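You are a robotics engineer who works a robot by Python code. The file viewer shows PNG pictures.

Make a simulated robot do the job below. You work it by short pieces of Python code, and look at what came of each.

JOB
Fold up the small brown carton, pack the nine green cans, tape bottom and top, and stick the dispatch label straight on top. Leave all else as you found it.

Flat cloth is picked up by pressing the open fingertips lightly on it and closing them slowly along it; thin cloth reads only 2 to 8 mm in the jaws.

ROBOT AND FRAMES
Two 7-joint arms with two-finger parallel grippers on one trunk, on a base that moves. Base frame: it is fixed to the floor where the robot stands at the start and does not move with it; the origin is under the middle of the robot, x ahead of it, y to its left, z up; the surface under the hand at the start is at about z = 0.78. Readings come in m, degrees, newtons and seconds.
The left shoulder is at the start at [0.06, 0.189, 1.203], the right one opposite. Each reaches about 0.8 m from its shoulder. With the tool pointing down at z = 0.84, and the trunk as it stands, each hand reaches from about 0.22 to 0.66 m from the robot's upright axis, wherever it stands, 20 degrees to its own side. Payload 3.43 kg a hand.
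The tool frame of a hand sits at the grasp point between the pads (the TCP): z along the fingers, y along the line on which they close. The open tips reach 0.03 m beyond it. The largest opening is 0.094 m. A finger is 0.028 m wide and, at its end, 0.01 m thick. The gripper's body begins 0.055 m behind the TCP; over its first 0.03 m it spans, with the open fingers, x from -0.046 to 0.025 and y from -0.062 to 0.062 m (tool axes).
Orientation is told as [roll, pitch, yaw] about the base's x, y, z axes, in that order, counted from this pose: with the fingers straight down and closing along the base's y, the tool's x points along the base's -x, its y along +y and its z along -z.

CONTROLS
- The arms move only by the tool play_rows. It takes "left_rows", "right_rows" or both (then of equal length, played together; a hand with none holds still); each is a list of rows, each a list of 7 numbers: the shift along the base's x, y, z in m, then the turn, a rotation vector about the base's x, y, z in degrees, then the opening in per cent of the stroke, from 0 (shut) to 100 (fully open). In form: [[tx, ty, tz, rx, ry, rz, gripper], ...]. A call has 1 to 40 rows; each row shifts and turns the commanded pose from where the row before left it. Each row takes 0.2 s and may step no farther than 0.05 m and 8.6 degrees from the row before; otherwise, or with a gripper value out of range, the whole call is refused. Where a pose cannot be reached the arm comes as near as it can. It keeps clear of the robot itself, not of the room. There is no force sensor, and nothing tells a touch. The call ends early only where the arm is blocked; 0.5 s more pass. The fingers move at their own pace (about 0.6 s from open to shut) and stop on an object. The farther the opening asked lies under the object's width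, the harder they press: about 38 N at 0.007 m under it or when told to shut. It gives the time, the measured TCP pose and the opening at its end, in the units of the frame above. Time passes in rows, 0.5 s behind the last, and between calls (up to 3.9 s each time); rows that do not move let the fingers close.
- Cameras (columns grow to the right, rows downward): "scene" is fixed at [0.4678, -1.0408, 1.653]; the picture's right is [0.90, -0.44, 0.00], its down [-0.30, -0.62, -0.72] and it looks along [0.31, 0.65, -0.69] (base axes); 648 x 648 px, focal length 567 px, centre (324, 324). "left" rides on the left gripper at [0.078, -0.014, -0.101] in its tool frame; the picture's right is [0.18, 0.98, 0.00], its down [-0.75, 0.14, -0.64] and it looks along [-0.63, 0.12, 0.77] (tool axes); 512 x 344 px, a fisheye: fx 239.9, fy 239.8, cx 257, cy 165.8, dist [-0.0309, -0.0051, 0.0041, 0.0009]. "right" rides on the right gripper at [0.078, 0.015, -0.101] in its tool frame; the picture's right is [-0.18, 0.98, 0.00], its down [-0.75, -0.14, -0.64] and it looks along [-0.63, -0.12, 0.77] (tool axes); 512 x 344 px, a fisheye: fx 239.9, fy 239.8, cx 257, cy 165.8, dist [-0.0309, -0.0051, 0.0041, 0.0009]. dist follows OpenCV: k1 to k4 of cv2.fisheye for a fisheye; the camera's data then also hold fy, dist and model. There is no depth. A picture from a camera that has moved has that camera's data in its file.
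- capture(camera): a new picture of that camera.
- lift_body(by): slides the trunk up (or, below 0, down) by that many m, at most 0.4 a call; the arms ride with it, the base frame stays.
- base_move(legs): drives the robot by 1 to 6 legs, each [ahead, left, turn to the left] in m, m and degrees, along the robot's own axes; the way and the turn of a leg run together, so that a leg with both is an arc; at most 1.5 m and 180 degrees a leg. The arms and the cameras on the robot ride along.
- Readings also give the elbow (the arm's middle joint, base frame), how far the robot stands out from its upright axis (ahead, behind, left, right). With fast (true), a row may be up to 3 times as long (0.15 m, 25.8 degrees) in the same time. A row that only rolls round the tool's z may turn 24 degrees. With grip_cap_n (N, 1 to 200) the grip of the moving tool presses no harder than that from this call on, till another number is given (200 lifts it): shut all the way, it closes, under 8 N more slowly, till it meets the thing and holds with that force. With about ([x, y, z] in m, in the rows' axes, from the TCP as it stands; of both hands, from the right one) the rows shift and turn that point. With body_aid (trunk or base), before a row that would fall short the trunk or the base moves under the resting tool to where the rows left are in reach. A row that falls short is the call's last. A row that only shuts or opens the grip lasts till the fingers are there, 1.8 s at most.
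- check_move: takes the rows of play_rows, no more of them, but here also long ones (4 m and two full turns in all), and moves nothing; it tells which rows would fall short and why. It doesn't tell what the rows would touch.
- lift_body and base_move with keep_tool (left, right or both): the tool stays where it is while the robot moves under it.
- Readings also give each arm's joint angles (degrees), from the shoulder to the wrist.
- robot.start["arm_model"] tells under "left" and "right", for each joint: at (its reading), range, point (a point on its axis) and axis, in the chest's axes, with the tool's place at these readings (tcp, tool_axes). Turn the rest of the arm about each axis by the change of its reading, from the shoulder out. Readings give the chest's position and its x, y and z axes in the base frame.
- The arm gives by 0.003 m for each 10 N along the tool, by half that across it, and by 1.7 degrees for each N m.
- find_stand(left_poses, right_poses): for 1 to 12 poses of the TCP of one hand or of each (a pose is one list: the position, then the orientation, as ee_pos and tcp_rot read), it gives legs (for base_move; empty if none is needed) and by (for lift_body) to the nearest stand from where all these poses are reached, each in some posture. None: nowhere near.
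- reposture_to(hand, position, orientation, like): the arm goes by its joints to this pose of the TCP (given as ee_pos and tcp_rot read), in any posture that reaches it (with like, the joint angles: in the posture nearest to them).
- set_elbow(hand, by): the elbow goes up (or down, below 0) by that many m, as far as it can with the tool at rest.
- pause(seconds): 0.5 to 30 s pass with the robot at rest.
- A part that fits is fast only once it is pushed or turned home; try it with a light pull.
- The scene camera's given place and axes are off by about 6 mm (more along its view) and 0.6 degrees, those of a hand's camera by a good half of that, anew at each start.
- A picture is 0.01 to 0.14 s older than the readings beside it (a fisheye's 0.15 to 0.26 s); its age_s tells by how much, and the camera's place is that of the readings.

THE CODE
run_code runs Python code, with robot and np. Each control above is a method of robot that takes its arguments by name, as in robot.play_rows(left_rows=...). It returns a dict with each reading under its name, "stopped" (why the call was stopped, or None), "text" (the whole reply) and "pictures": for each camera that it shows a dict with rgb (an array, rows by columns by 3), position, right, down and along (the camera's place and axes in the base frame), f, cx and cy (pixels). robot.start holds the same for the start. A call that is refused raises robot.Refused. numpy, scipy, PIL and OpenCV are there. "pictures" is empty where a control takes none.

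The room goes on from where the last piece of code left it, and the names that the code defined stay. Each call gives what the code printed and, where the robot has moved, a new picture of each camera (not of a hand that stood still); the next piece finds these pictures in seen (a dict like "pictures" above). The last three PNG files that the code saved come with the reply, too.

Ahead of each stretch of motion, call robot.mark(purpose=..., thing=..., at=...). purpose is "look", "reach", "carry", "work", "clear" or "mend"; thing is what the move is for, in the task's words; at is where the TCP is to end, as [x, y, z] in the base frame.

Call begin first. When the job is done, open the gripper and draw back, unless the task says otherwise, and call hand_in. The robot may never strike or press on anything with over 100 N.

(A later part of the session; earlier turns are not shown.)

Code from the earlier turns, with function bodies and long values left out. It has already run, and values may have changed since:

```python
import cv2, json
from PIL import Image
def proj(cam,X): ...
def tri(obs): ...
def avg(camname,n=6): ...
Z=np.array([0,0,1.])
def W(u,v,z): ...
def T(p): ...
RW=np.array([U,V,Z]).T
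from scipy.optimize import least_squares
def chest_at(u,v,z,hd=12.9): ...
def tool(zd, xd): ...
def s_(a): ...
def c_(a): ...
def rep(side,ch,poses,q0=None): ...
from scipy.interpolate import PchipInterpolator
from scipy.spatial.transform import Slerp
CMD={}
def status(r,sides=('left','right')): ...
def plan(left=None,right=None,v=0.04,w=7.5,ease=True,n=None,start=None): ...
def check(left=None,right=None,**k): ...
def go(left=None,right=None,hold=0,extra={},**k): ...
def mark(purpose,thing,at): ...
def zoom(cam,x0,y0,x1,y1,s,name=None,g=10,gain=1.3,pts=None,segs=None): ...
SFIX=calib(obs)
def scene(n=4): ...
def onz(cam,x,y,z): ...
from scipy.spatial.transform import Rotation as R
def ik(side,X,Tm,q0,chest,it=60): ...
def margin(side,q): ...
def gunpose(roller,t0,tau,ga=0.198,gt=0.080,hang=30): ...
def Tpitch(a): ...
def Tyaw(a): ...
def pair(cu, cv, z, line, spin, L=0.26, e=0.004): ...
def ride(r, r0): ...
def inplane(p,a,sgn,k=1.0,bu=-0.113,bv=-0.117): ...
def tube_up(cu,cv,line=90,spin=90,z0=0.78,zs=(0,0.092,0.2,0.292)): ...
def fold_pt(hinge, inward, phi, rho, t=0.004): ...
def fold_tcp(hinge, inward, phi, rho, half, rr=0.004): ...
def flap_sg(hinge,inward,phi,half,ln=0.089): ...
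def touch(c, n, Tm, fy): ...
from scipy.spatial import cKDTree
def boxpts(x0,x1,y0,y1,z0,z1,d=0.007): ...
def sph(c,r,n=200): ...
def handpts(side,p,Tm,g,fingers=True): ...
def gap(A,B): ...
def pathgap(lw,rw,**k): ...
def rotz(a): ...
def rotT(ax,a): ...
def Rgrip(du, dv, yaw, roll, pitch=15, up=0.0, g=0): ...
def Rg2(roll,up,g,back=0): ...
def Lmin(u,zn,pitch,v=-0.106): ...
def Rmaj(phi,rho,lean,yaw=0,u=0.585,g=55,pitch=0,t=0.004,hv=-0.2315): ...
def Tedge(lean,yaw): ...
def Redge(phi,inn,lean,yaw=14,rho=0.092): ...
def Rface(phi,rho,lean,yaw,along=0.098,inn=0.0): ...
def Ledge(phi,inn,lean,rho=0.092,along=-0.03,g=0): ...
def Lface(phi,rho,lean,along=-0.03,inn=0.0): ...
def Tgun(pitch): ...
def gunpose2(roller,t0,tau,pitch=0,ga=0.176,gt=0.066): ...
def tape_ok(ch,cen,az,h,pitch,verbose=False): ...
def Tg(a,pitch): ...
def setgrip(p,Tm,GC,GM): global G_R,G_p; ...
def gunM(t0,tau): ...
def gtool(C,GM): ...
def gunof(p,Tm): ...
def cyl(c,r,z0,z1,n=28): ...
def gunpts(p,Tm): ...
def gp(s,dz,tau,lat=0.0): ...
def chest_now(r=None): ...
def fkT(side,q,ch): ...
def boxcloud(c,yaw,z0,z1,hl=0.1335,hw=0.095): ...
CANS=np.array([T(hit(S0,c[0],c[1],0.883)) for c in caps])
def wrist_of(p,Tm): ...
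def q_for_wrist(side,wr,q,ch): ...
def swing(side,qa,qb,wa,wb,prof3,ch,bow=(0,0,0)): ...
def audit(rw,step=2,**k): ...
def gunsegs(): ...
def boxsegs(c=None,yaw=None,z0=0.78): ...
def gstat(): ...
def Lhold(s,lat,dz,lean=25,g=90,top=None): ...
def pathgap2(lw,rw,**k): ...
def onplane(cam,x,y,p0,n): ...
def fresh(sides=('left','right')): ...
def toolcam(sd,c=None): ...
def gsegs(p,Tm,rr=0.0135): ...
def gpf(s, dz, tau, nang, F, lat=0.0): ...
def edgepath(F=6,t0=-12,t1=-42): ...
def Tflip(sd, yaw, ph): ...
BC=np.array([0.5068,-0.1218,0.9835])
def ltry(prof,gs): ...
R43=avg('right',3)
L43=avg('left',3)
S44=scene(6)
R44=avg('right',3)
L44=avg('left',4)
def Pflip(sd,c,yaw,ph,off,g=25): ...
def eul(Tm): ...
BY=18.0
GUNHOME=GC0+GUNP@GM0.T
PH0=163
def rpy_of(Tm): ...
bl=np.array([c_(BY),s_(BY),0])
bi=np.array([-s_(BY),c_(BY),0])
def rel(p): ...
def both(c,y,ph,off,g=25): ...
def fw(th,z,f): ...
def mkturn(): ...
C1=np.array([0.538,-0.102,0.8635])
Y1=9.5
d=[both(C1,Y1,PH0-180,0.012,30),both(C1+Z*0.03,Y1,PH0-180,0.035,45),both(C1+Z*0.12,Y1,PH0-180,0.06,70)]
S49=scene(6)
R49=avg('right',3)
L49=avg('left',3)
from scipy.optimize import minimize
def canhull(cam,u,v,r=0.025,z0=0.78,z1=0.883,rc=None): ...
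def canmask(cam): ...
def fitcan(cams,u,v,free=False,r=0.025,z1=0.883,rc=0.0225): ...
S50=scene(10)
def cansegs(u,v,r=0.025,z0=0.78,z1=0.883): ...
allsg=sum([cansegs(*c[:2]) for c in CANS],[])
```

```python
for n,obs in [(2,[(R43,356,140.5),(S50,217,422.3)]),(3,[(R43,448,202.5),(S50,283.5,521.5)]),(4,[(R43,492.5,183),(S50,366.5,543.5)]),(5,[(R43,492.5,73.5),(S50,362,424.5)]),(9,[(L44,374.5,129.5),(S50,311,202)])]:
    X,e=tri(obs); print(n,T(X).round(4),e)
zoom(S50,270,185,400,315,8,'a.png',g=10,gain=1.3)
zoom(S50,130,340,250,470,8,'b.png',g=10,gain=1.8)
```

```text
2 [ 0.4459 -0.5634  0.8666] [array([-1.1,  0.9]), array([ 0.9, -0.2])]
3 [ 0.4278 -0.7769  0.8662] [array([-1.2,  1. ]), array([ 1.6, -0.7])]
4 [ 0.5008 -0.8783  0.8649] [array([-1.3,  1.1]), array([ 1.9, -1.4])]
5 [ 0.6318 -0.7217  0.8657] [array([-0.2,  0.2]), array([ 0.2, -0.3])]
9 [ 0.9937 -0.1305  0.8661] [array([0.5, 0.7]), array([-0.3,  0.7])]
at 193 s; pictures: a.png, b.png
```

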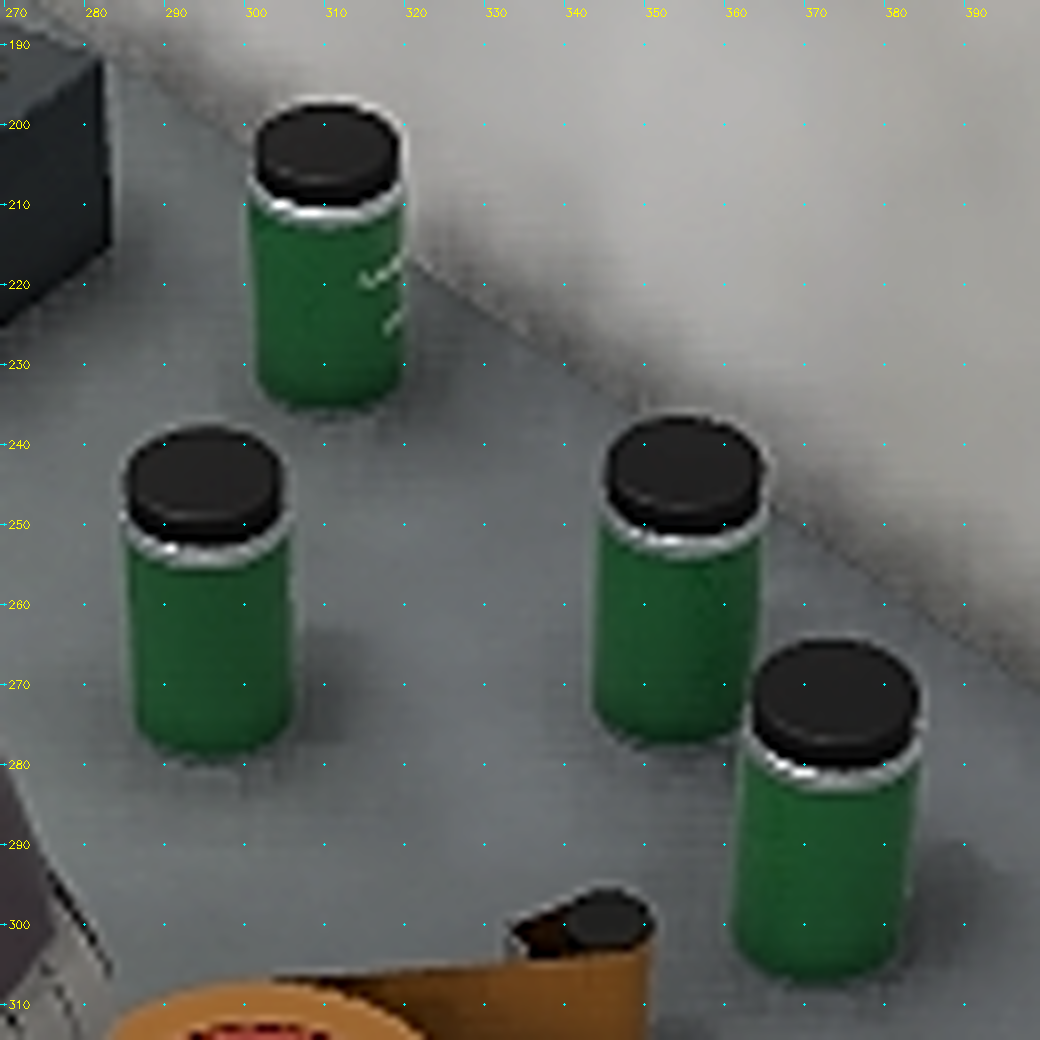

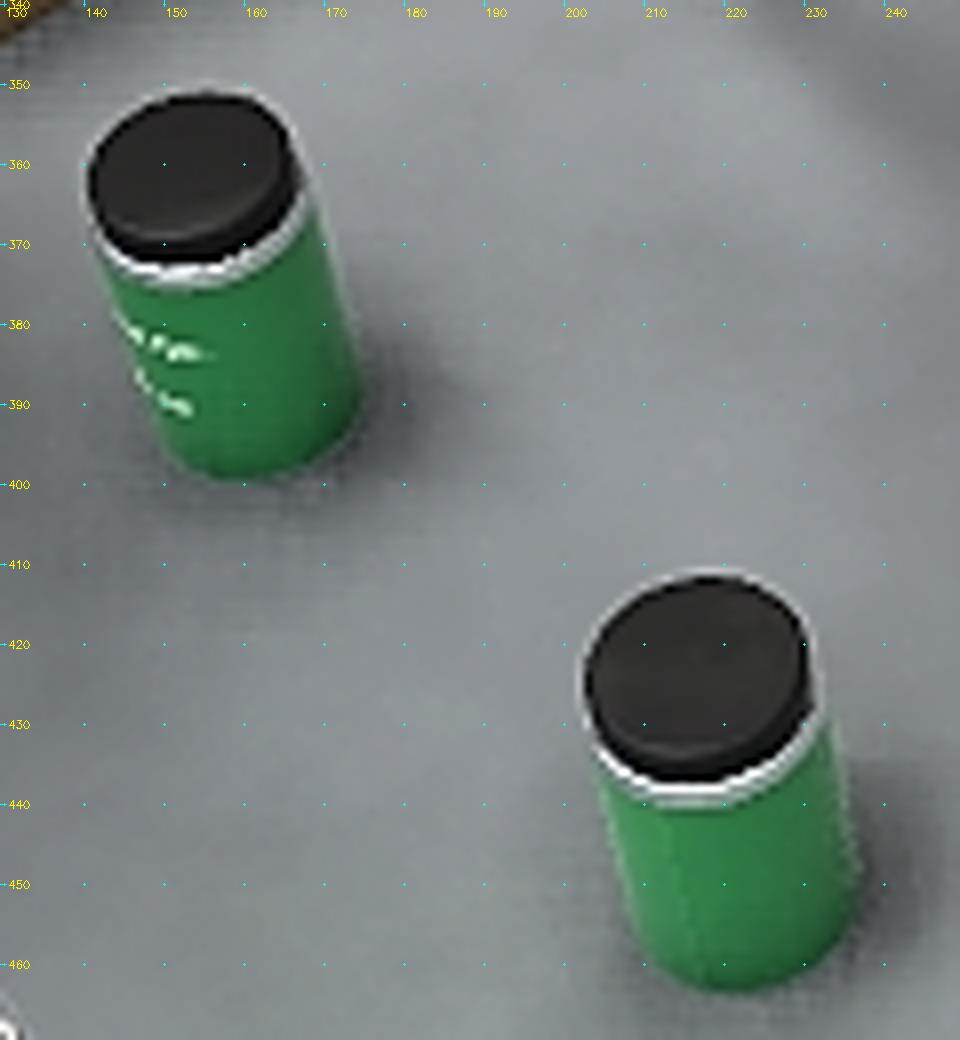

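```python
CZ=0.866
px=[(153,360),(217,422.3),(283.5,521.5),(366.5,543.5),(362,424.5),(374,271.5),(355,242.5),(295,243.8),(310.5,202.5)]
CANS=[onz(S50,x,y,CZ) for x,y in px]; print(np.array(CANS))
print('wall',[onz(S50,x,y,0.78)[:2] for x,y in [(290,195),(322,216.5),(366,247),(400,271)]])
print('wall L44',[onz(L44,x,y,0.78)[:2] for x,y in [(325,152),(350,134),(385,110),(420,83),(470,43)]])
obs=[(S49,(121.3,349.3),(-0.1315,-0.0935,0.78)),(S49,(95,273),(-0.129,-0.0925,0.985)),(S49,(44.5,238.5),(-0.1315,0.089,0.982)),(S49,(92.5,274.5),(-0.1315,-0.089,0.982)),(S49,(105.7,310.5),(-0.1315,-0.0935,0.894)),
     (R49,(48,91),(-0.1315,-0.0935,0.78)),(R49,(307,183.5),(0.129,-0.0935,0.985)),(R49,(101,25),(-0.1315,-0.0935,0.894)),(L49,(470,96),(-0.1315,0.0935,0.78)),(L49,(207,183.5),(0.129,0.0935,0.985)),(L49,(421,30),(-0.1315,0.0935,0.894))]
def res(x,obs): return np.concatenate([proj(c,W(*(np.array([x[0],x[1],0])+rotz(x[2])@np.array(P))))-uv for c,uv,P in obs])
for nm,o in (('all',obs),('hands',obs[5:]),('scene',obs[:5])):
    s=least_squares(res,[0.538,-0.102,9.5],args=(o,),x_scale=[1e-3,1e-3,0.5]); print(nm,s.x.round(4),s.fun.round(1))
```

```text
[[ 0.4281 -0.3649  0.866 ]
 [ 0.4447 -0.5624  0.866 ]
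 [ 0.4253 -0.7763  0.866 ]
 [ 0.4968 -0.8785  0.866 ]
 [ 0.631  -0.722   0.866 ]
 [ 0.9276 -0.4364  0.866 ]
 [ 0.967  -0.3298  0.866 ]
 [ 0.8555 -0.2447  0.866 ]
 [ 0.9939 -0.1295  0.866 ]]
wall [array([1.0576, 0.0464]), array([ 1.0588, -0.0973]), array([ 1.0575, -0.2766]), array([ 1.0554, -0.4015])]
wall L44 [array([ 1.0552, -0.3901]), array([ 1.0538, -0.2677]), array([ 1.058 , -0.1332]), array([ 1.056 , -0.0114]), array([1.0551, 0.1498])]
all [ 0.5308 -0.1009  7.7659] [-0.6 -0.3 -0.7 -0.3  0.6 -2.8  0.1 -0.8  0.7 -1.1  0.5 -0.6  1.4  0.6
 -1.  -0.6  0.8 -0.2 -2.9  0.2 -1.3 -2.5]
hands [ 0.5311 -0.1006  7.5897] [ 0.9 -0.8  1.4  0.7 -0.6 -0.7  0.8  0.5 -3.   0.4 -1.2 -1.9]
scene [ 0.5283 -0.1018  8.7089] [-0.3  0.6 -0.4  0.5 -0.6 -1.4  0.3  0.1  1.  -0.2]
at 193 s; pictures: none, as the robot has not moved
```

```python
def setbox(u,v,y):
    global BC,BY,bl,bi,OPENBX
    BC=np.array([u,v,0.8955]); BY=y; bl=np.array([c_(y),s_(y),0]); bi=np.array([-s_(y),c_(y),0])
    L=[boxpts(-0.133,0.133,sg*0.090,sg*0.094,0.78,0.985,0.004) if sg>0 else boxpts(-0.133,0.133,-0.094,-0.090,0.78,0.985,0.004) for sg in (1,-1)]+[boxpts(0.129,0.133,-0.094,0.094,0.78,0.982,0.004),boxpts(-0.133,-0.129,-0.094,0.094,0.78,0.982,0.004)]
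    OPENBX=np.array([u,v,0])+np.vstack(L)@rotz(y).T
print(rotz(10).round(3))
setbox(0.530,-0.101,8.2)
def Tc(az,lam):
    c=np.array([c_(az),s_(az),0]); return tool(-Z*c_(lam)-c*s_(lam),c)
GZ=0.863; RC=0.0255
_a=np.radians(np.arange(0,360,12)); _ring=np.c_[np.cos(_a),np.sin(_a),0*_a]
CANC=np.vstack([_ring*RC+Z*z for z in np.arange(0,0.076,0.005)]+[_ring*r+Z*0.086 for r in (0.023,0.016,0.008)]+[_ring*r for r in (0.016,0.008)])
def cancloud(p,z0=0.78): return CANC+[p[0],p[1],z0]
def slot(col,row): return np.array([BC[0],BC[1],GZ+(0.0045 if col==0 else 0.0085)])+bl*0.067*col+bi*0.0565*row
# can index, column (-1 near), row (+1 left), camera side in the box, lean, azimuth at the pick
JOB=[(0,-1,1,-90,15,-110),(1,-1,0,-90,-14,-125),(2,0,0,-90,-14,-150),(3,0,1,-90,15,-200),(4,-1,-1,90,15,100),(5,0,-1,90,15,145),(6,1,-1,90,15,165),(7,1,0,90,-14,95),(8,1,1,-90,16,-175)]
B=(0.33,-0.19); HB=27.9
for k,(i,col,row,cs,lam,az) in enumerate(JOB):
    ch=chest_at(0.162,-0.21,1.30,12.8) if k<5 else chest_at(*B,1.28,HB); pk=np.r_[CANS[i][:2],GZ]; sl=slot(col,row); Tp_,Ts=Tc(az,lam),Tc(BY+cs,lam)
    print('can',i+1); rep('right',ch,[('pick',pk,Tp_),('up',pk+Z*0.11,Tp_),('over',np.r_[sl[:2],1.09],Ts),('slot',sl,Ts)],[0,50,30,70,0,30,-50 if cs<0 else 100])
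    others=np.vstack([cancloud(CANS[j[0]]) for j in JOB[k+1:]]+[GUNHOME,OPENBX]); placed=[cancloud(slot(j[1],j[2]),0.788) for j in JOB[:k]]
    print('   gaps: pick %d  slot/box %d  slot/cans %s'%(1e3*gap(others,handpts('right',pk,Tp_,85)),1e3*min(gap(OPENBX,handpts('right',sl+Z*h,Ts,64)) for h in (0,0.02,0.04,0.07)),int(1e3*gap(np.vstack(placed),handpts('right',sl,Ts,64))) if placed else None))
```

```text
[[ 0.985 -0.174  0.   ]
 [ 0.174  0.985  0.   ]
 [ 0.     0.     1.   ]]
can 1
  right pick [  4.  41.  71.  85. -35. -25. -41.] 0.0 0.0
  right up [  4.  20.  60. 113. -41. -22. -35.] 0.0 0.0
  right over [ -50.   41.   -0.  114. -143.  -19.   97.] 0.0 0.0
  right slot [-50.  62.  33.  74. -94. -11.  47.] 0.0 0.0
   gaps: pick 94  slot/box 4  slot/cans None
can 2
  right pick [ 26.  39.  74.  64. -70.  15. -11.] 0.0 0.0
  right up [ 26.  22.  59.  94. -62.  16. -19.] 0.0 0.0
  right over [-55.  39.  11.  99. -14.  43. -32.] 0.0 0.0
  right slot [-55.  72.  14.  79. -22.  26. -23.] 0.0 0.0
   gaps: pick 81  slot/box 6  slot/cans 27
can 3
  right pick [ 55.  69.  29.  61. -33.  26. -54.] 0.0 0.0
  right up [ 55.  51.  26.  78. -30.  29. -58.] 0.0 0.0
  right over [-49.  46.   8.  87. -14.  49. -39.] 0.0 0.0
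  right slot [-49.  80.   8.  67. -18.  36. -33.] 0.0 0.0
   gaps: pick 43  slot/box 8  slot/cans 1
can 4
  right pick [ 64.  90.   9.  41.  20.  31. -60.] 0.0 0.0
  right up [ 64.  69.  11.  60.  20.  31. -60.] 0.0 0.0
  right over [-44.  39.  15.  91.  26.  29. -76.] 0.0 0.0
  right slot [-44.  69.  27.  62.  45.  17. -97.] 0.0 0.0
   gaps: pick 124  slot/box 4  slot/cans 1
can 5
  right pick [ 34.  81.  18.  49. -27.  25.  70.] 0.0 0.0
  right up [ 34.  61.  18.  66. -25.  26.  68.] 0.0 0.0
  right over [-50.  27.  25. 100. -18.  39. 146.] 0.0 0.0
  right slot [-50.  54.  49.  62. -25.  27. 155.] 0.0 0.0
   gaps: pick 106  slot/box 4  slot/cans 22
can 6
  right pick [ 21.  69.  26.  59. -31.  14.  58.] 0.0 0.0
  right up [ 21.  51.  24.  75. -24.  18.  51.] 0.0 0.0
  right over [-54.   8.  34. 120. -13.  32. 163.] 0.0 0.0
  right slot [-54.  26.  87.  60. -20.  21. 170.] 0.0 0.0
   gaps: pick 30  slot/box 4  slot/cans 1
can 7
  right pick [ 10.  76.  17.  54. -16.  18.  35.] 0.0 0.0
  right up [ 10.  58.  17.  69. -14.  22.  32.] 0.0 0.0
  right over [-43.  14.  29. 114. -17.  35. 155.] 0.0 0.0
  right slot [-43.  32.  77.  59. -23.  25. 163.] 0.0 0.0
   gaps: pick 60  slot/box 4  slot/cans 0
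can 8
  right pick [ 6. 63. 33. 62. 35. 25. 62.] 0.0 0.0
  right up [ 6. 47. 28. 79. 30. 29. 67.] 0.0 0.0
  right over [-37.  11.  29. 122.  52.  13.  84.] 0.0 0.0
  right slot [-37.  25.  87.  60.  99.  10.  36.] 0.0 0.0
   gaps: pick 102  slot/box 6  slot/cans 1
can 9
  right pick [ -9. 106.  -8.  25.  -8.  42.  24.] 0.0 0.0
  right up [-9. 77.  2. 50. -9. 36. 25.] 0.0 0.0
  right over [-44.  13.  32. 112.  44.  15. -81.] 0.0 0.0
  right slot [ -44.   30.   85.   50.   76.   10. -114.] 0.0 0.0
   gaps: pick 182  slot/box 5  slot/cans 1
at 193 s; pictures: none, as the robot has not moved
```

```python
def boxgap(pts):
    d=pts-BC; l=d@bl; w=d@bi; m=pts[:,2]<0.987
    return ((0.1295-np.abs(l[m]).max())*1e3).round(1),((0.0905-w[m].max())*1e3).round(1),((0.0905+w[m].min())*1e3).round(1)
for row,cs,lams in ((1,-90,(13,15,17,19)),(0,-90,(-11,-13,-15,-17)),(-1,90,(13,15,17,19))):
    for lam in lams:
        print(row,lam,[boxgap(handpts('right',slot(col,row),Tc(BY+cs,lam),61)) for col in (-1,0,1)])
```

```text
1 13 [(np.float64(6.5), np.float64(2.7), np.float64(13.0)), (np.float64(73.5), np.float64(2.7), np.float64(13.0)), (np.float64(6.5), np.float64(2.7), np.float64(13.0))]
1 15 [(np.float64(6.5), np.float64(5.1), np.float64(9.5)), (np.float64(73.5), np.float64(5.1), np.float64(9.5)), (np.float64(6.5), np.float64(5.1), np.float64(9.5))]
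1 17 [(np.float64(6.5), np.float64(7.6), np.float64(6.1)), (np.float64(73.5), np.float64(7.6), np.float64(6.1)), (np.float64(6.5), np.float64(7.6), np.float64(6.1))]
1 19 [(np.float64(6.5), np.float64(10.0), np.float64(2.9)), (np.float64(73.5), np.float64(10.0), np.float64(2.9)), (np.float64(6.5), np.float64(10.0), np.float64(2.9))]
0 -11 [(np.float64(6.5), np.float64(23.4), np.float64(3.4)), (np.float64(73.5), np.float64(23.4), np.float64(3.4)), (np.float64(6.5), np.float64(23.4), np.float64(3.4))]
0 -13 [(np.float64(6.5), np.float64(19.8), np.float64(13.6)), (np.float64(73.5), np.float64(19.8), np.float64(7.4)), (np.float64(6.5), np.float64(19.8), np.float64(13.6))]
0 -15 [(np.float64(6.5), np.float64(16.3), np.float64(23.7)), (np.float64(73.5), np.float64(16.3), np.float64(11.5)), (np.float64(6.5), np.float64(16.3), np.float64(23.7))]
0 -17 [(np.float64(6.5), np.float64(12.9), np.float64(39.9)), (np.float64(73.5), np.float64(12.9), np.float64(21.7)), (np.float64(6.5), np.float64(12.9), np.float64(39.9))]
-1 13 [(np.float64(6.5), np.float64(13.0), np.float64(2.7)), (np.float64(73.5), np.float64(13.0), np.float64(2.7)), (np.float64(6.5), np.float64(13.0), np.float64(2.7))]
-1 15 [(np.float64(6.5), np.float64(9.5), np.float64(5.1)), (np.float64(73.5), np.float64(9.5), np.float64(5.1)), (np.float64(6.5), np.float64(9.5), np.float64(5.1))]
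-1 17 [(np.float64(6.5), np.float64(6.1), np.float64(7.6)), (np.float64(73.5), np.float64(6.1), np.float64(7.6)), (np.float64(6.5), np.float64(6.1), np.float64(7.6))]
-1 19 [(np.float64(6.5), np.float64(2.9), np.float64(10.0)), (np.float64(73.5), np.float64(2.9), np.float64(10.0)), (np.float64(6.5), np.float64(2.9), np.float64(10.0))]
at 193 s; pictures: none, as the robot has not moved
```

```python
LO,LM=16.5,-16
JOB=[(0,-1,1,-90,LO,-115),(1,-1,0,-90,LM,-125),(2,0,0,-90,LM,-150),(3,0,-1,90,LO,130),(4,-1,-1,90,LO,100),(5,0,1,-90,LO,-175),(6,1,-1,90,LO,165),(7,1,0,-90,LM,-110),(8,1,1,-90,LO,-178)]
GO,GR,GC_=84,61,36
def sler(A_,B_,f): return Slerp([0,1],R.from_matrix([A_,B_]))(f).as_matrix()
def pickpose(k): i,col,row,cs,lam,az=JOB[k]; return np.r_[CANS[i][:2],GZ],Tc(az,lam)
def slotpose(k): i,col,row,cs,lam,az=JOB[k]; return slot(col,row),Tc(BY+cs,lam)
def world_obst(k,carry=False):
    L=[cancloud(CANS[j[0]]) for j in JOB[k+1:]]+[GUNHOME,OPENBX]+[cancloud(slot(j[1],j[2]),0.788 if j[1] else 0.784) for j in JOB[:k]]
    return np.vstack(L)
def clear_rep(k,wp,carry,start=None,**kw):
    rows,po=plan(None,wp,start=start,**kw); ob=cKDTree(world_obst(k)); out=[]
    for p,Tm,g in po['right']:
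        pts=handpts('right',p,Tm,54 if carry else g)
        a=ob.query(pts)[0].min(); b=ob.query(CANC+p-Z*0.083)[0].min() if carry else 9
        out.append(int(1e3*min(a,b)))
    return out
def carrypath(k,zend=1.03,dl=np.zeros(3)):
    pk,Tp_=pickpose(k); sl,Ts=slotpose(k); sl=sl+dl; d=np.r_[(sl-pk)[:2],0]; D=np.linalg.norm(d); e=d/D
    # where the can first comes near the carton's outside
    t=np.linspace(0,1,200); q=pk+t[:,None]*d-BC; near=(np.abs(q@bl)<0.133+0.04)&(np.abs(q@bi)<0.094+0.04); f1=t[near][0]
    P=lambda f,z: np.r_[(pk+d*f)[:2],z]
    wp=[(P(0.01/D*0.3,0.90),Tp_,GC_),(P(min(0.03/D,f1*0.3),0.985),sler(Tp_,Ts,0.1),GC_),(P(f1,1.088),sler(Tp_,Ts,0.75),GC_),(P(1-0.3*(1-f1),1.088),sler(Tp_,Ts,0.95),GC_),(P(1,zend),Ts,GC_)]
    return wp
pk,Tp_=pickpose(0); p0,T0,_=CMD['right']
reach=[(np.array([0.515,-0.325,0.985]),sler(T0,Tp_,0.45),GO),(pk+[0.008,0,0.075],sler(T0,Tp_,0.93),GO),(pk+Z*0.045,Tp_,GO)]
print(clear_rep(0,reach,False))
cp=carrypath(0); print(clear_rep(0,cp+[slotpose(0)],True,start={'right':[pk,Tp_,GC_]}))
check(right=reach+[(pk,Tp_,GO)]+cp+[slotpose(0)],v=0.048,w=8.4,ease=False)
```

```text
[65, 69, 71, 72, 74, 75, 75, 77, 80, 84, 90, 95, 101, 106, 110, 112]
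[112, 110, 98, 83, 71, 44, 25, 20, 21, 30, 32, 14, 8, 8, 6, 6, 6]
31 rows: every row is in reach
at 193 s; pictures: scene
```

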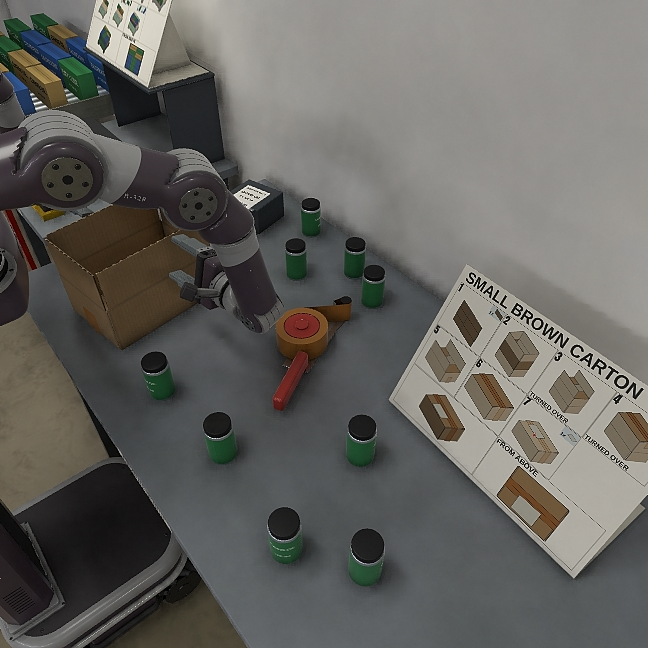

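```python
mark('reach','green can 1',pk)
r=go(right=reach,v=0.045,w=8.4)
def cansegs(u,v,z0=0.78):
    sg=[]
    for z,rr in ((z0,RC),(z0+0.086,0.023)):
        P=[np.array([u+rr*c_(a),v+rr*s_(a),z]) for a in range(0,361,20)]; sg+=list(zip(P[:-1],P[1:]))
    return sg
Rp=avg('right',3)
zoom(Rp,0,0,512,344,2.5,'h.png',g=20,gain=1.3,segs=sum([cansegs(*c[:2]) for c in CANS[:5]],[])+boxsegs())
```

```text
right uvz [ 0.425  -0.3655  0.9078] err mm [-3.1 -0.6 -0.2] deg [0.1 0.  0. ] w 0.0784 q [6, 10, 95, 82, -55, -19, -17]
t 196.6 base [ 0.162 -0.21 ] 12.8 chest z 1.2937
at 197 s; pictures: scene, right, h.png
```

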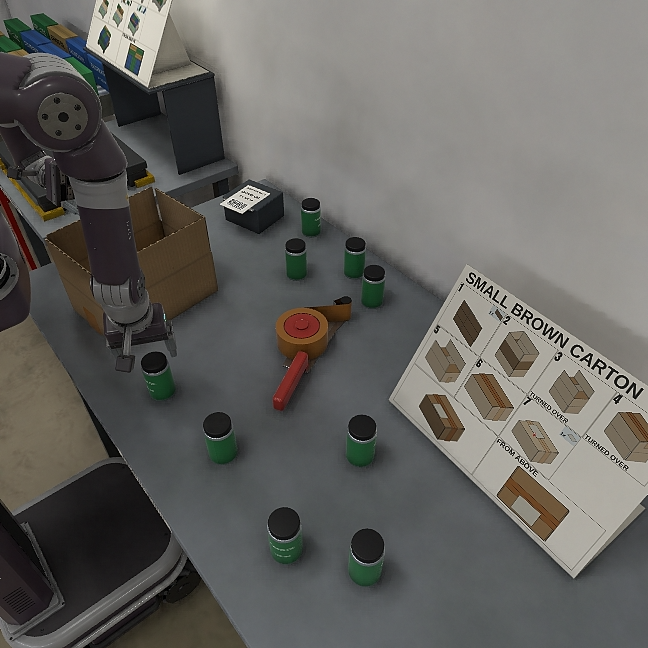

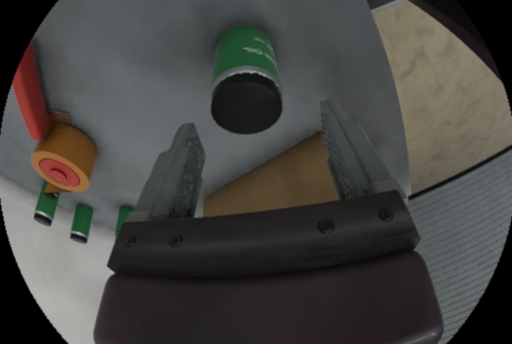

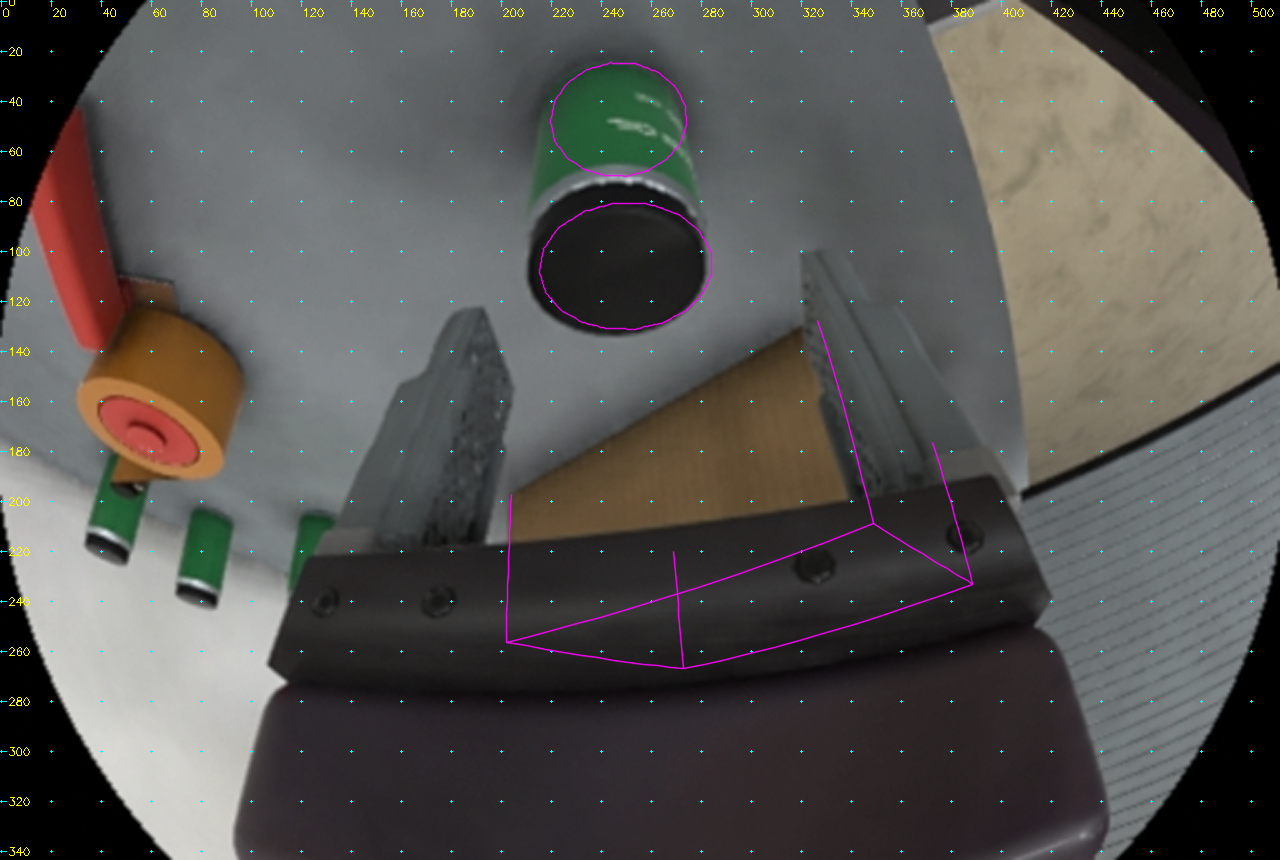

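```python
CMD['right'][0]=CMD['right'][0]+np.array([-0.0025,-0.0005,0])
print(onz(Rp,247,107,CZ))
r=go(right=[(pk+[0.001,0,0],Tp_,GO-6)],v=0.03)
r=go(right=[(None,None,GC_)],n=1)
Rg=avg('right',2)
mark('carry','green can 1 into the carton',slotpose(0)[0])
r=go(right=carrypath(0,zend=1.06),v=0.045,w=8.4)
Ro=avg('right',3); S51=scene(4)
def opensegs():
    P=lambda l,w,z: np.array([BC[0],BC[1],z])+bl*l+bi*w; sg=[]
    for z in (0.788,0.894,0.984):
        Q=[P(a*0.1295,b*0.0905,z) for a,b in [(1,1),(1,-1),(-1,-1),(-1,1),(1,1)]]; sg+=list(zip(Q[:-1],Q[1:]))
    return sg
p,Tm=CMD['right'][:2]
zoom(Ro,0,0,512,344,2.5,'h.png',g=20,gain=1.5,segs=opensegs()+cansegs(*toolcam('right',Ro)[0][:2],toolcam('right',Ro)[0][2]-0.083))
zoom(S51,10,130,260,380,4,'s.png',g=10,gain=1.3,segs=opensegs()[8:])
```

```text
[ 0.4289 -0.3668  0.866 ]
right uvz [ 0.4303 -0.365   0.8641] err mm [ 1.2 -0.1  1.1] deg [-0.1  0.3 -0. ] w 0.0738 q [6, 24, 92, 73, -48, -21, -24]
t 197.6 base [ 0.162 -0.21 ] 12.8 chest z 1.2883
right uvz [ 0.4294 -0.3649  0.8652] err mm [0.3 0.  2.2] deg [-0.1  0.4 -0. ] w 0.0497 q [6, 24, 92, 73, -48, -21, -24]
t 198.1 base [ 0.162 -0.21 ] 12.8 chest z 1.2883
right uvz [ 0.4578 -0.0564  1.0638] err mm [ 2.1 -1.8  3.8] deg [-0.3  0.1  0.1] w 0.0495 q [-50, 45, -6, 118, -133, -17, 86]
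t 201.0 base [ 0.162 -0.21 ] 12.8 chest z 1.2856
at 201 s; pictures: scene, right, h.png, s.png
```

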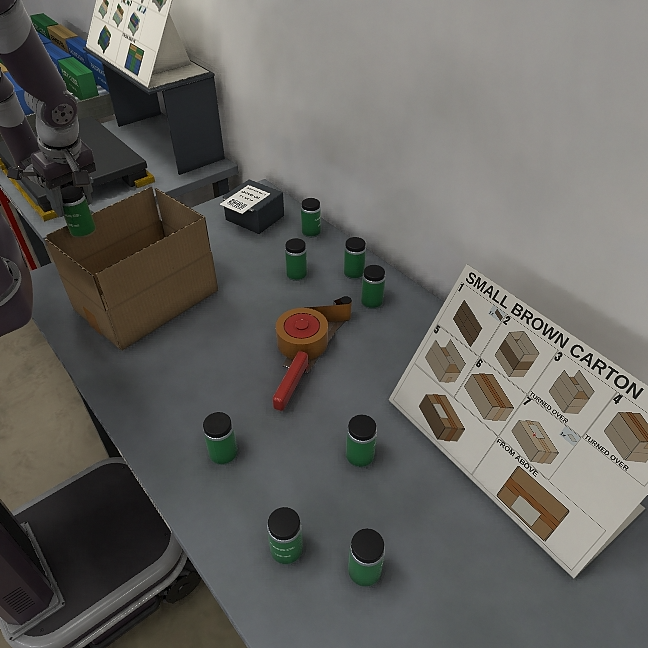

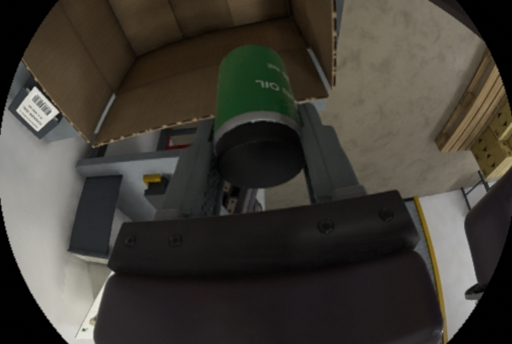

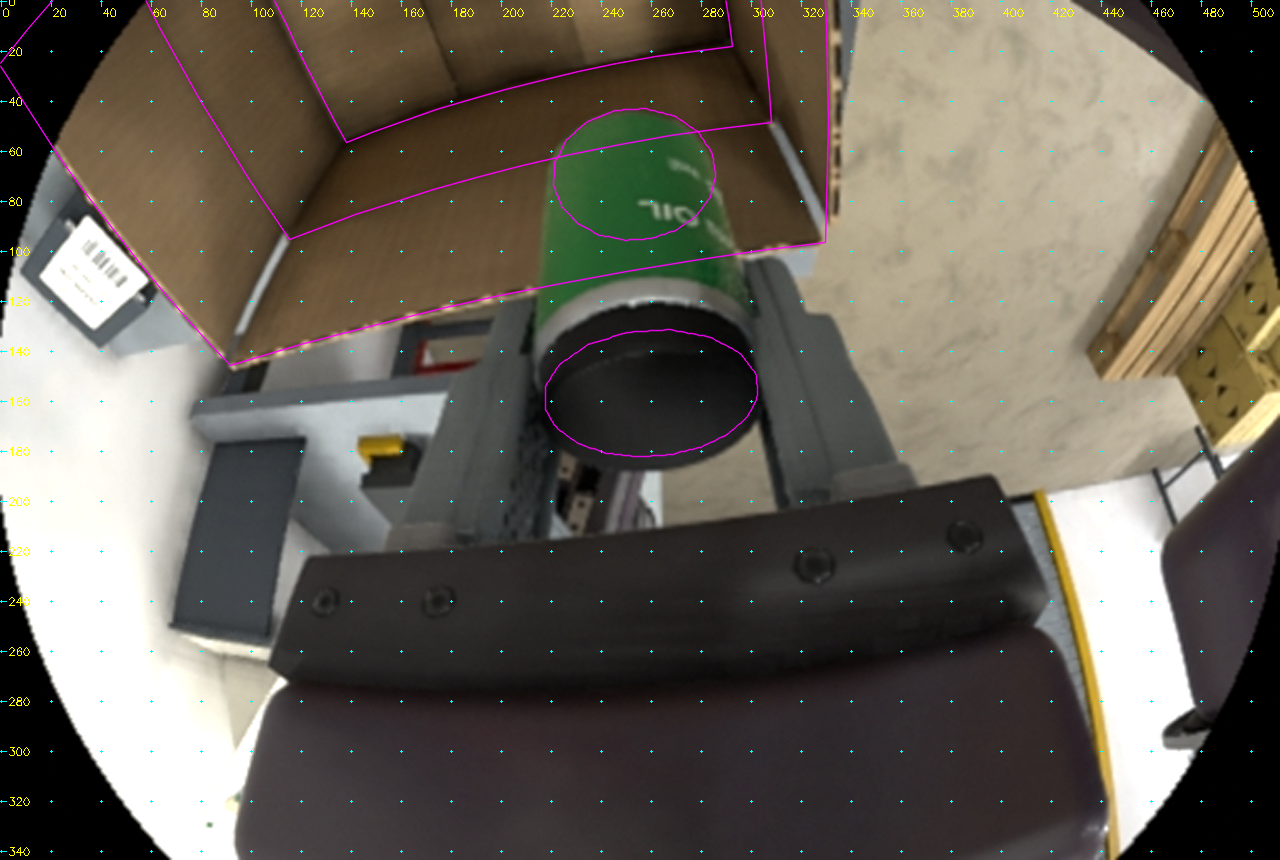

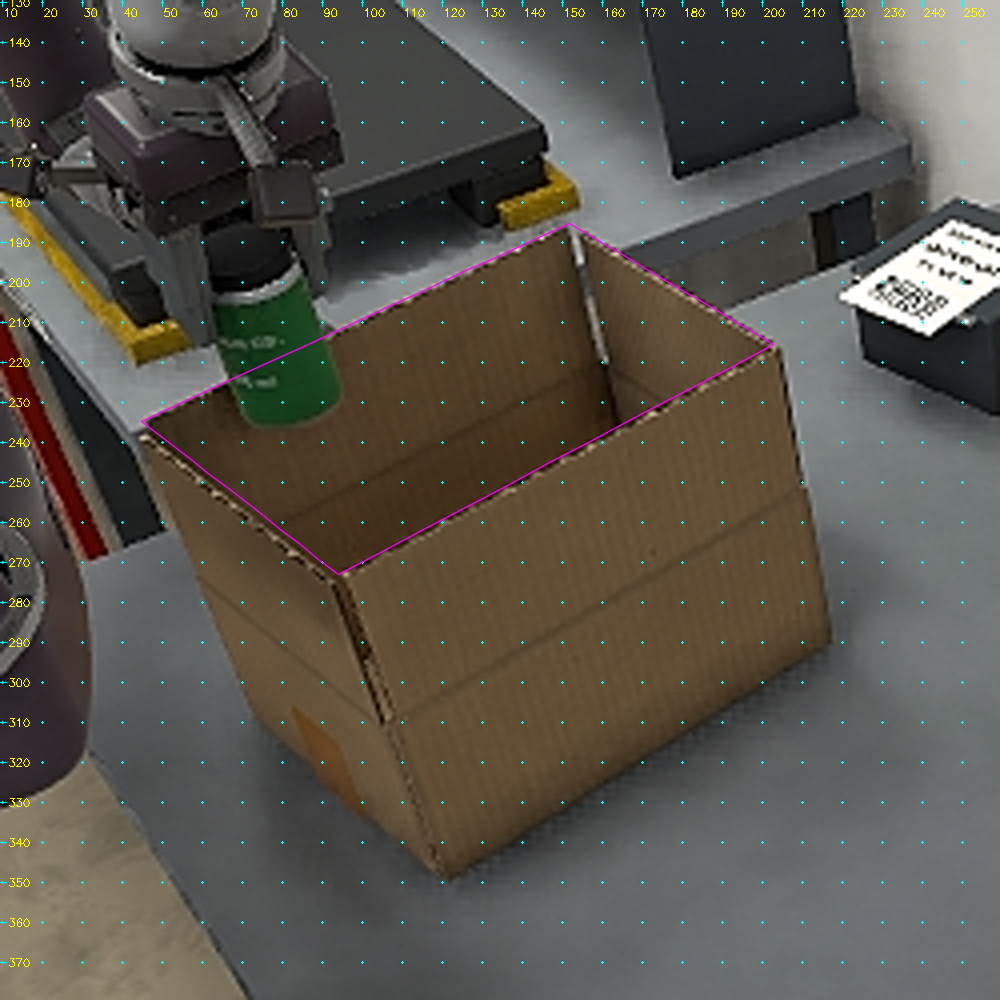

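```python
def backpath(k,start_p,start_T):
    pk,Tp_=pickpose(k); d=np.r_[(pk-start_p)[:2],0]; D=np.linalg.norm(d)
    t=np.linspace(0,1,200); q=start_p+t[:,None]*d-BC; near=(np.abs(q@bl)<0.133+0.05)&(np.abs(q@bi)<0.094+0.05); f1=t[near][-1]
    P=lambda f,z: np.r_[(start_p+d*f)[:2],z]
    return [(P(0,0.93),start_T,GR),(P(0,0.99),start_T,GR),(P(f1*0.3,1.04),sler(start_T,Tp_,0.1),GR+6),(P(f1,1.04),sler(start_T,Tp_,0.45),GO),(P(1-min(0.02/D,0.3*(1-f1)),0.955),sler(start_T,Tp_,0.93),GO),(P(1,0.908),Tp_,GO)]
def place(k,dl=np.zeros(3)):
    sl,Ts=slotpose(k); sl=sl+dl
    mark('carry','green can %d into the carton'%(k+1),sl)
    r=go(right=[(sl+Z*0.012,Ts,GC_)],v=0.045,ease=True) if False else None
    z0=CMD['right'][0][2]; n=int(np.ceil((z0-sl[2]-0.012)/0.045)); zs=list(np.linspace(z0,sl[2]+0.022,n+1)[1:])+[sl[2]+0.006,sl[2]]
    p=CMD['right'][0].copy(); rows=[]
    for j,z in enumerate(zs):
        q=np.r_[sl[:2],z]; rows.append([float(x) for x in np.r_[RW@(q-p),0,0,0,GC_]]); p=q
    r=robot.play_rows(right_rows=rows); CMD['right']=[p,Ts,GC_]; status(r,['right']); return r
def release(k):
    mark('clear','green can %d'%(k+1),CMD['right'][0]); return go(right=[(None,None,GR)],n=1)
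bp=backpath(1,*slotpose(0)); print(clear_rep(1,bp,False,start={'right':[*slotpose(0),GR]}))
check(right=[slotpose(0)]+bp+[pickpose(1)],v=0.048,w=8.4,ease=False)
r=place(0); Rq=avg('right',2)
zoom(Rq,0,0,512,344,2,'h.png',g=0,gain=1.8,segs=opensegs())
```

```text
[3, 6, 11, 15, 23, 27, 27, 23, 29, 51, 86, 125, 164, 183, 159, 139, 124, 106, 98]
only first 40 of 43
43 rows: right hand would fall short: row 29 (row 29: joint 4, 5 at its end (1 is at the shoulder); short by 0.019 m and 2.0 degrees; another posture of the arm reaches the last pose; with body_aid the robot looks for a place from which the rows are in reach)
right uvz [ 0.4554 -0.0553  0.8735] err mm [-0.3 -0.6  2. ] deg [-0.   0.1  0.1] w 0.0495 q [-50, 62, 24, 85, -77, -13, 30]
t 202.5 base [ 0.162 -0.21 ] 12.8 chest z 1.2856
at 203 s; pictures: scene, right, h.png
```

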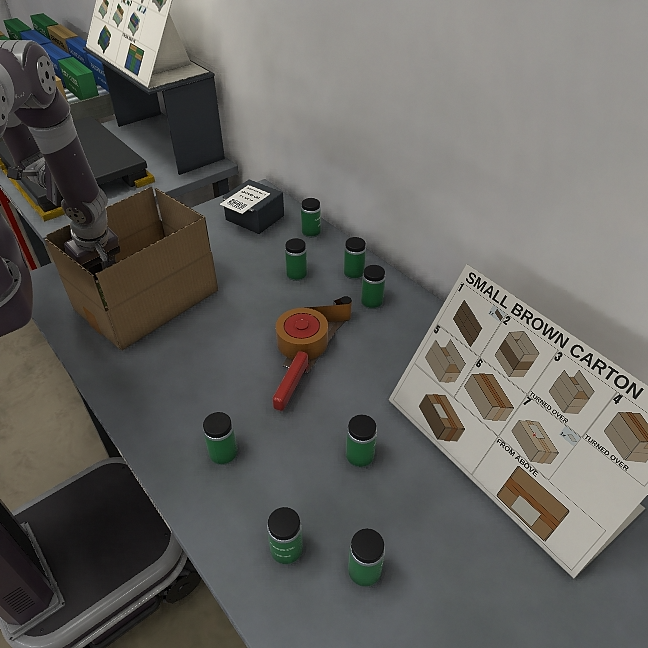

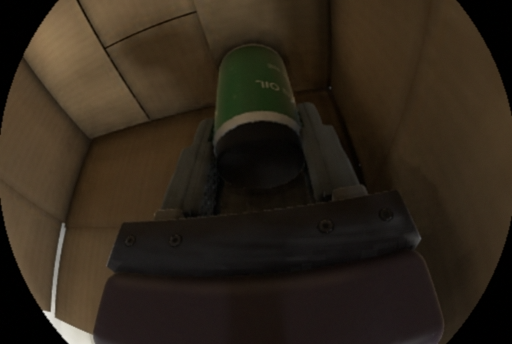

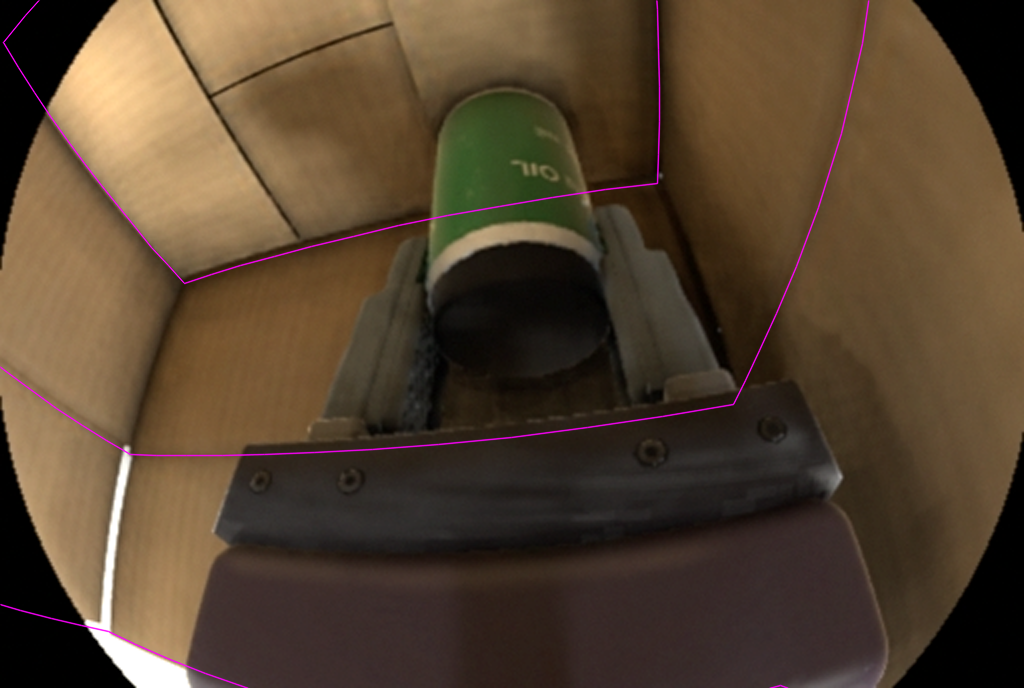

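```python
r=release(0)
def check_long(side,wp,n=40,quiet=False):
    L=[CMD[side]]+[list(x)+[None]*(3-len(x)) for x in wp]
    c=np.r_[0,np.cumsum([max(np.linalg.norm(np.array(b[0])-a[0])/0.045,np.degrees(R.from_matrix(b[1]@a[1].T).magnitude())/8,1e-3) for a,b in zip(L[:-1],L[1:])])]
    ts=np.linspace(0,c[-1],n+1); P=PchipInterpolator(c,np.array([x[0] for x in L]))(ts); Rr=Slerp(c,R.from_matrix([x[1] for x in L]))(np.minimum(ts,c[-1]))
    rows=[[float(x) for x in np.r_[RW@(P[i]-P[i-1]),np.degrees((Rr[i]*Rr[i-1].inv()).as_rotvec()),50]] for i in range(1,n+1)]
    t=robot.check_move(**{side+'_rows':rows})['text']
    if not quiet: print(t[:220], ' | waypoint rows',np.round(c[1:]/c[-1]*n).astype(int).tolist() if 'every' not in t else '')
    return 'every row' in t
for az in (-125,-100,-150,-180,-216):
    JOB[1]=(1,-1,0,-90,LM,az); print(az,end=' ')
    check_long('right',backpath(1,*slotpose(0))+[pickpose(1)]+carrypath(1)+[slotpose(1)])
```

```text
right uvz [ 0.4553 -0.0556  0.8737] err mm [-0.4 -1.   2.2] deg [-0.2  0.1 -0.1] w 0.0574 q [-50, 62, 24, 85, -78, -13, 30]
t 203.1 base [ 0.162 -0.21 ] 12.8 chest z 1.2856
-125 right hand would fall short: row 12, 13 (row 12: joint 4, 5 at its end (1 is at the shoulder); short by 0.031 m and 3.0 degrees; another posture of the arm reaches the last pose; with body_aid the robot looks for a place  | waypoint rows [2, 3, 5, 9, 17, 18, 20, 21, 23, 31, 34, 36, 40]
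-100 right hand would fall short: row 11 (row 11: joint 4, 5 at its end (1 is at the shoulder); short by 0.019 m and 1.0 degrees; another posture of the arm reaches the last pose; with body_aid the robot looks for a place fro  | waypoint rows [2, 3, 5, 9, 17, 18, 20, 21, 23, 31, 34, 36, 40]
-150 right hand would fall short: row 13, 14, 15 (row 13: joint 4, 5 at its end (1 is at the shoulder); short by 0.032 m and 4.0 degrees; another posture of the arm reaches the last pose; with body_aid the robot looks for a p  | waypoint rows [2, 3, 5, 9, 17, 19, 20, 21, 23, 31, 34, 36, 40]
-180 right hand would fall short: row 15, 16, 17, 18, 22, 23, 25, 27, 28, 29, 30, 32, 33, 34 (row 15: joint 4, 5 at its end (1 is at the shoulder); short by 0.044 m and 7.0 degrees; another posture of the arm reaches the last  | waypoint rows [1, 3, 5, 10, 17, 18, 20, 21, 23, 32, 34, 36, 40]
-216 right hand would fall short: row 16, 17, 18, 19, 20, 21, 22, 23, 24, 25, 26, 27, 28, 29, 30, 31, 32, 33, 34, 35, 36, 37, 38, 39, 40 (row 16: joint 5 at its end (1 is at the shoulder); short by 0.007 m and 1.0 degrees; an  | waypoint rows [1, 2, 4, 10, 17, 18, 19, 20, 22, 32, 35, 37, 40]
at 203 s; pictures: scene, right
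```

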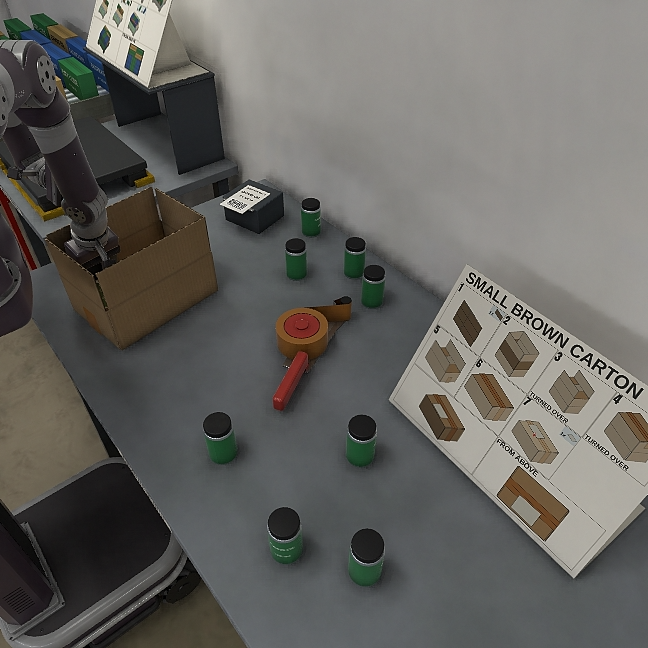

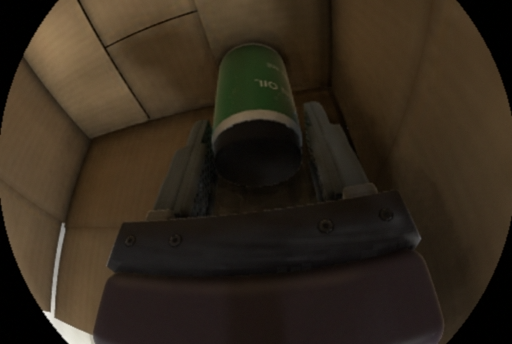

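```python
JOB[1]=(1,-1,0,-90,LM,-125)
sl,Ts=slotpose(0); pk,Tp_=pickpose(1)
bp=backpath(1,sl,Ts); out=[bp[0],bp[1],(bp[2][0]+Z*0.005,Ts,GO-10),(bp[3][0]+[0,-0.02,0.005],Ts,GO)]
if check_long('right',out):
    mark('reach','green can 2',pk)
    r=go(right=out,v=0.045,w=8.4)
    ch=chest_now(); q0=np.array(r['right_joint angles']); tgt=pk+Z*0.05
    qb,e1,_=ik('right',W(*tgt),Tp_,[26,15,80,70,-65,16,-15],ch); print(qb.round(),e1); ob=cKDTree(world_obst(1))
    print([(fkT('right',q0*(1-f)+qb*f,ch)[0].round(3).tolist(),int(1e3*ob.query(handpts('right',*fkT('right',q0*(1-f)+qb*f,ch),GO))[0].min())) for f in np.linspace(0,1,9)])
```

```text
every row is in reach  | waypoint rows 
right uvz [ 0.4509 -0.2768  1.0442] err mm [-0.4 -0.6 -0.8] deg [-0.   0.3 -0. ] w 0.0794 q [-15, 22, 27, 129, -91, -16, 8]
t 206.1 base [ 0.162 -0.21 ] 12.8 chest z 1.285
[ 24.  27.  69.  80. -66.  17. -15.] 2.512507902430077e-06
[([0.45, -0.277, 1.046], 58), ([0.476, -0.309, 1.027], 80), ([0.495, -0.345, 1.008], 115), ([0.506, -0.384, 0.99], 151), ([0.509, -0.424, 0.973], 148), ([0.504, -0.463, 0.956], 116), ([0.491, -0.501, 0.941], 94), ([0.471, -0.534, 0.926], 83), ([0.445, -0.562, 0.913], 100)]
at 206 s; pictures: scene, right
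```

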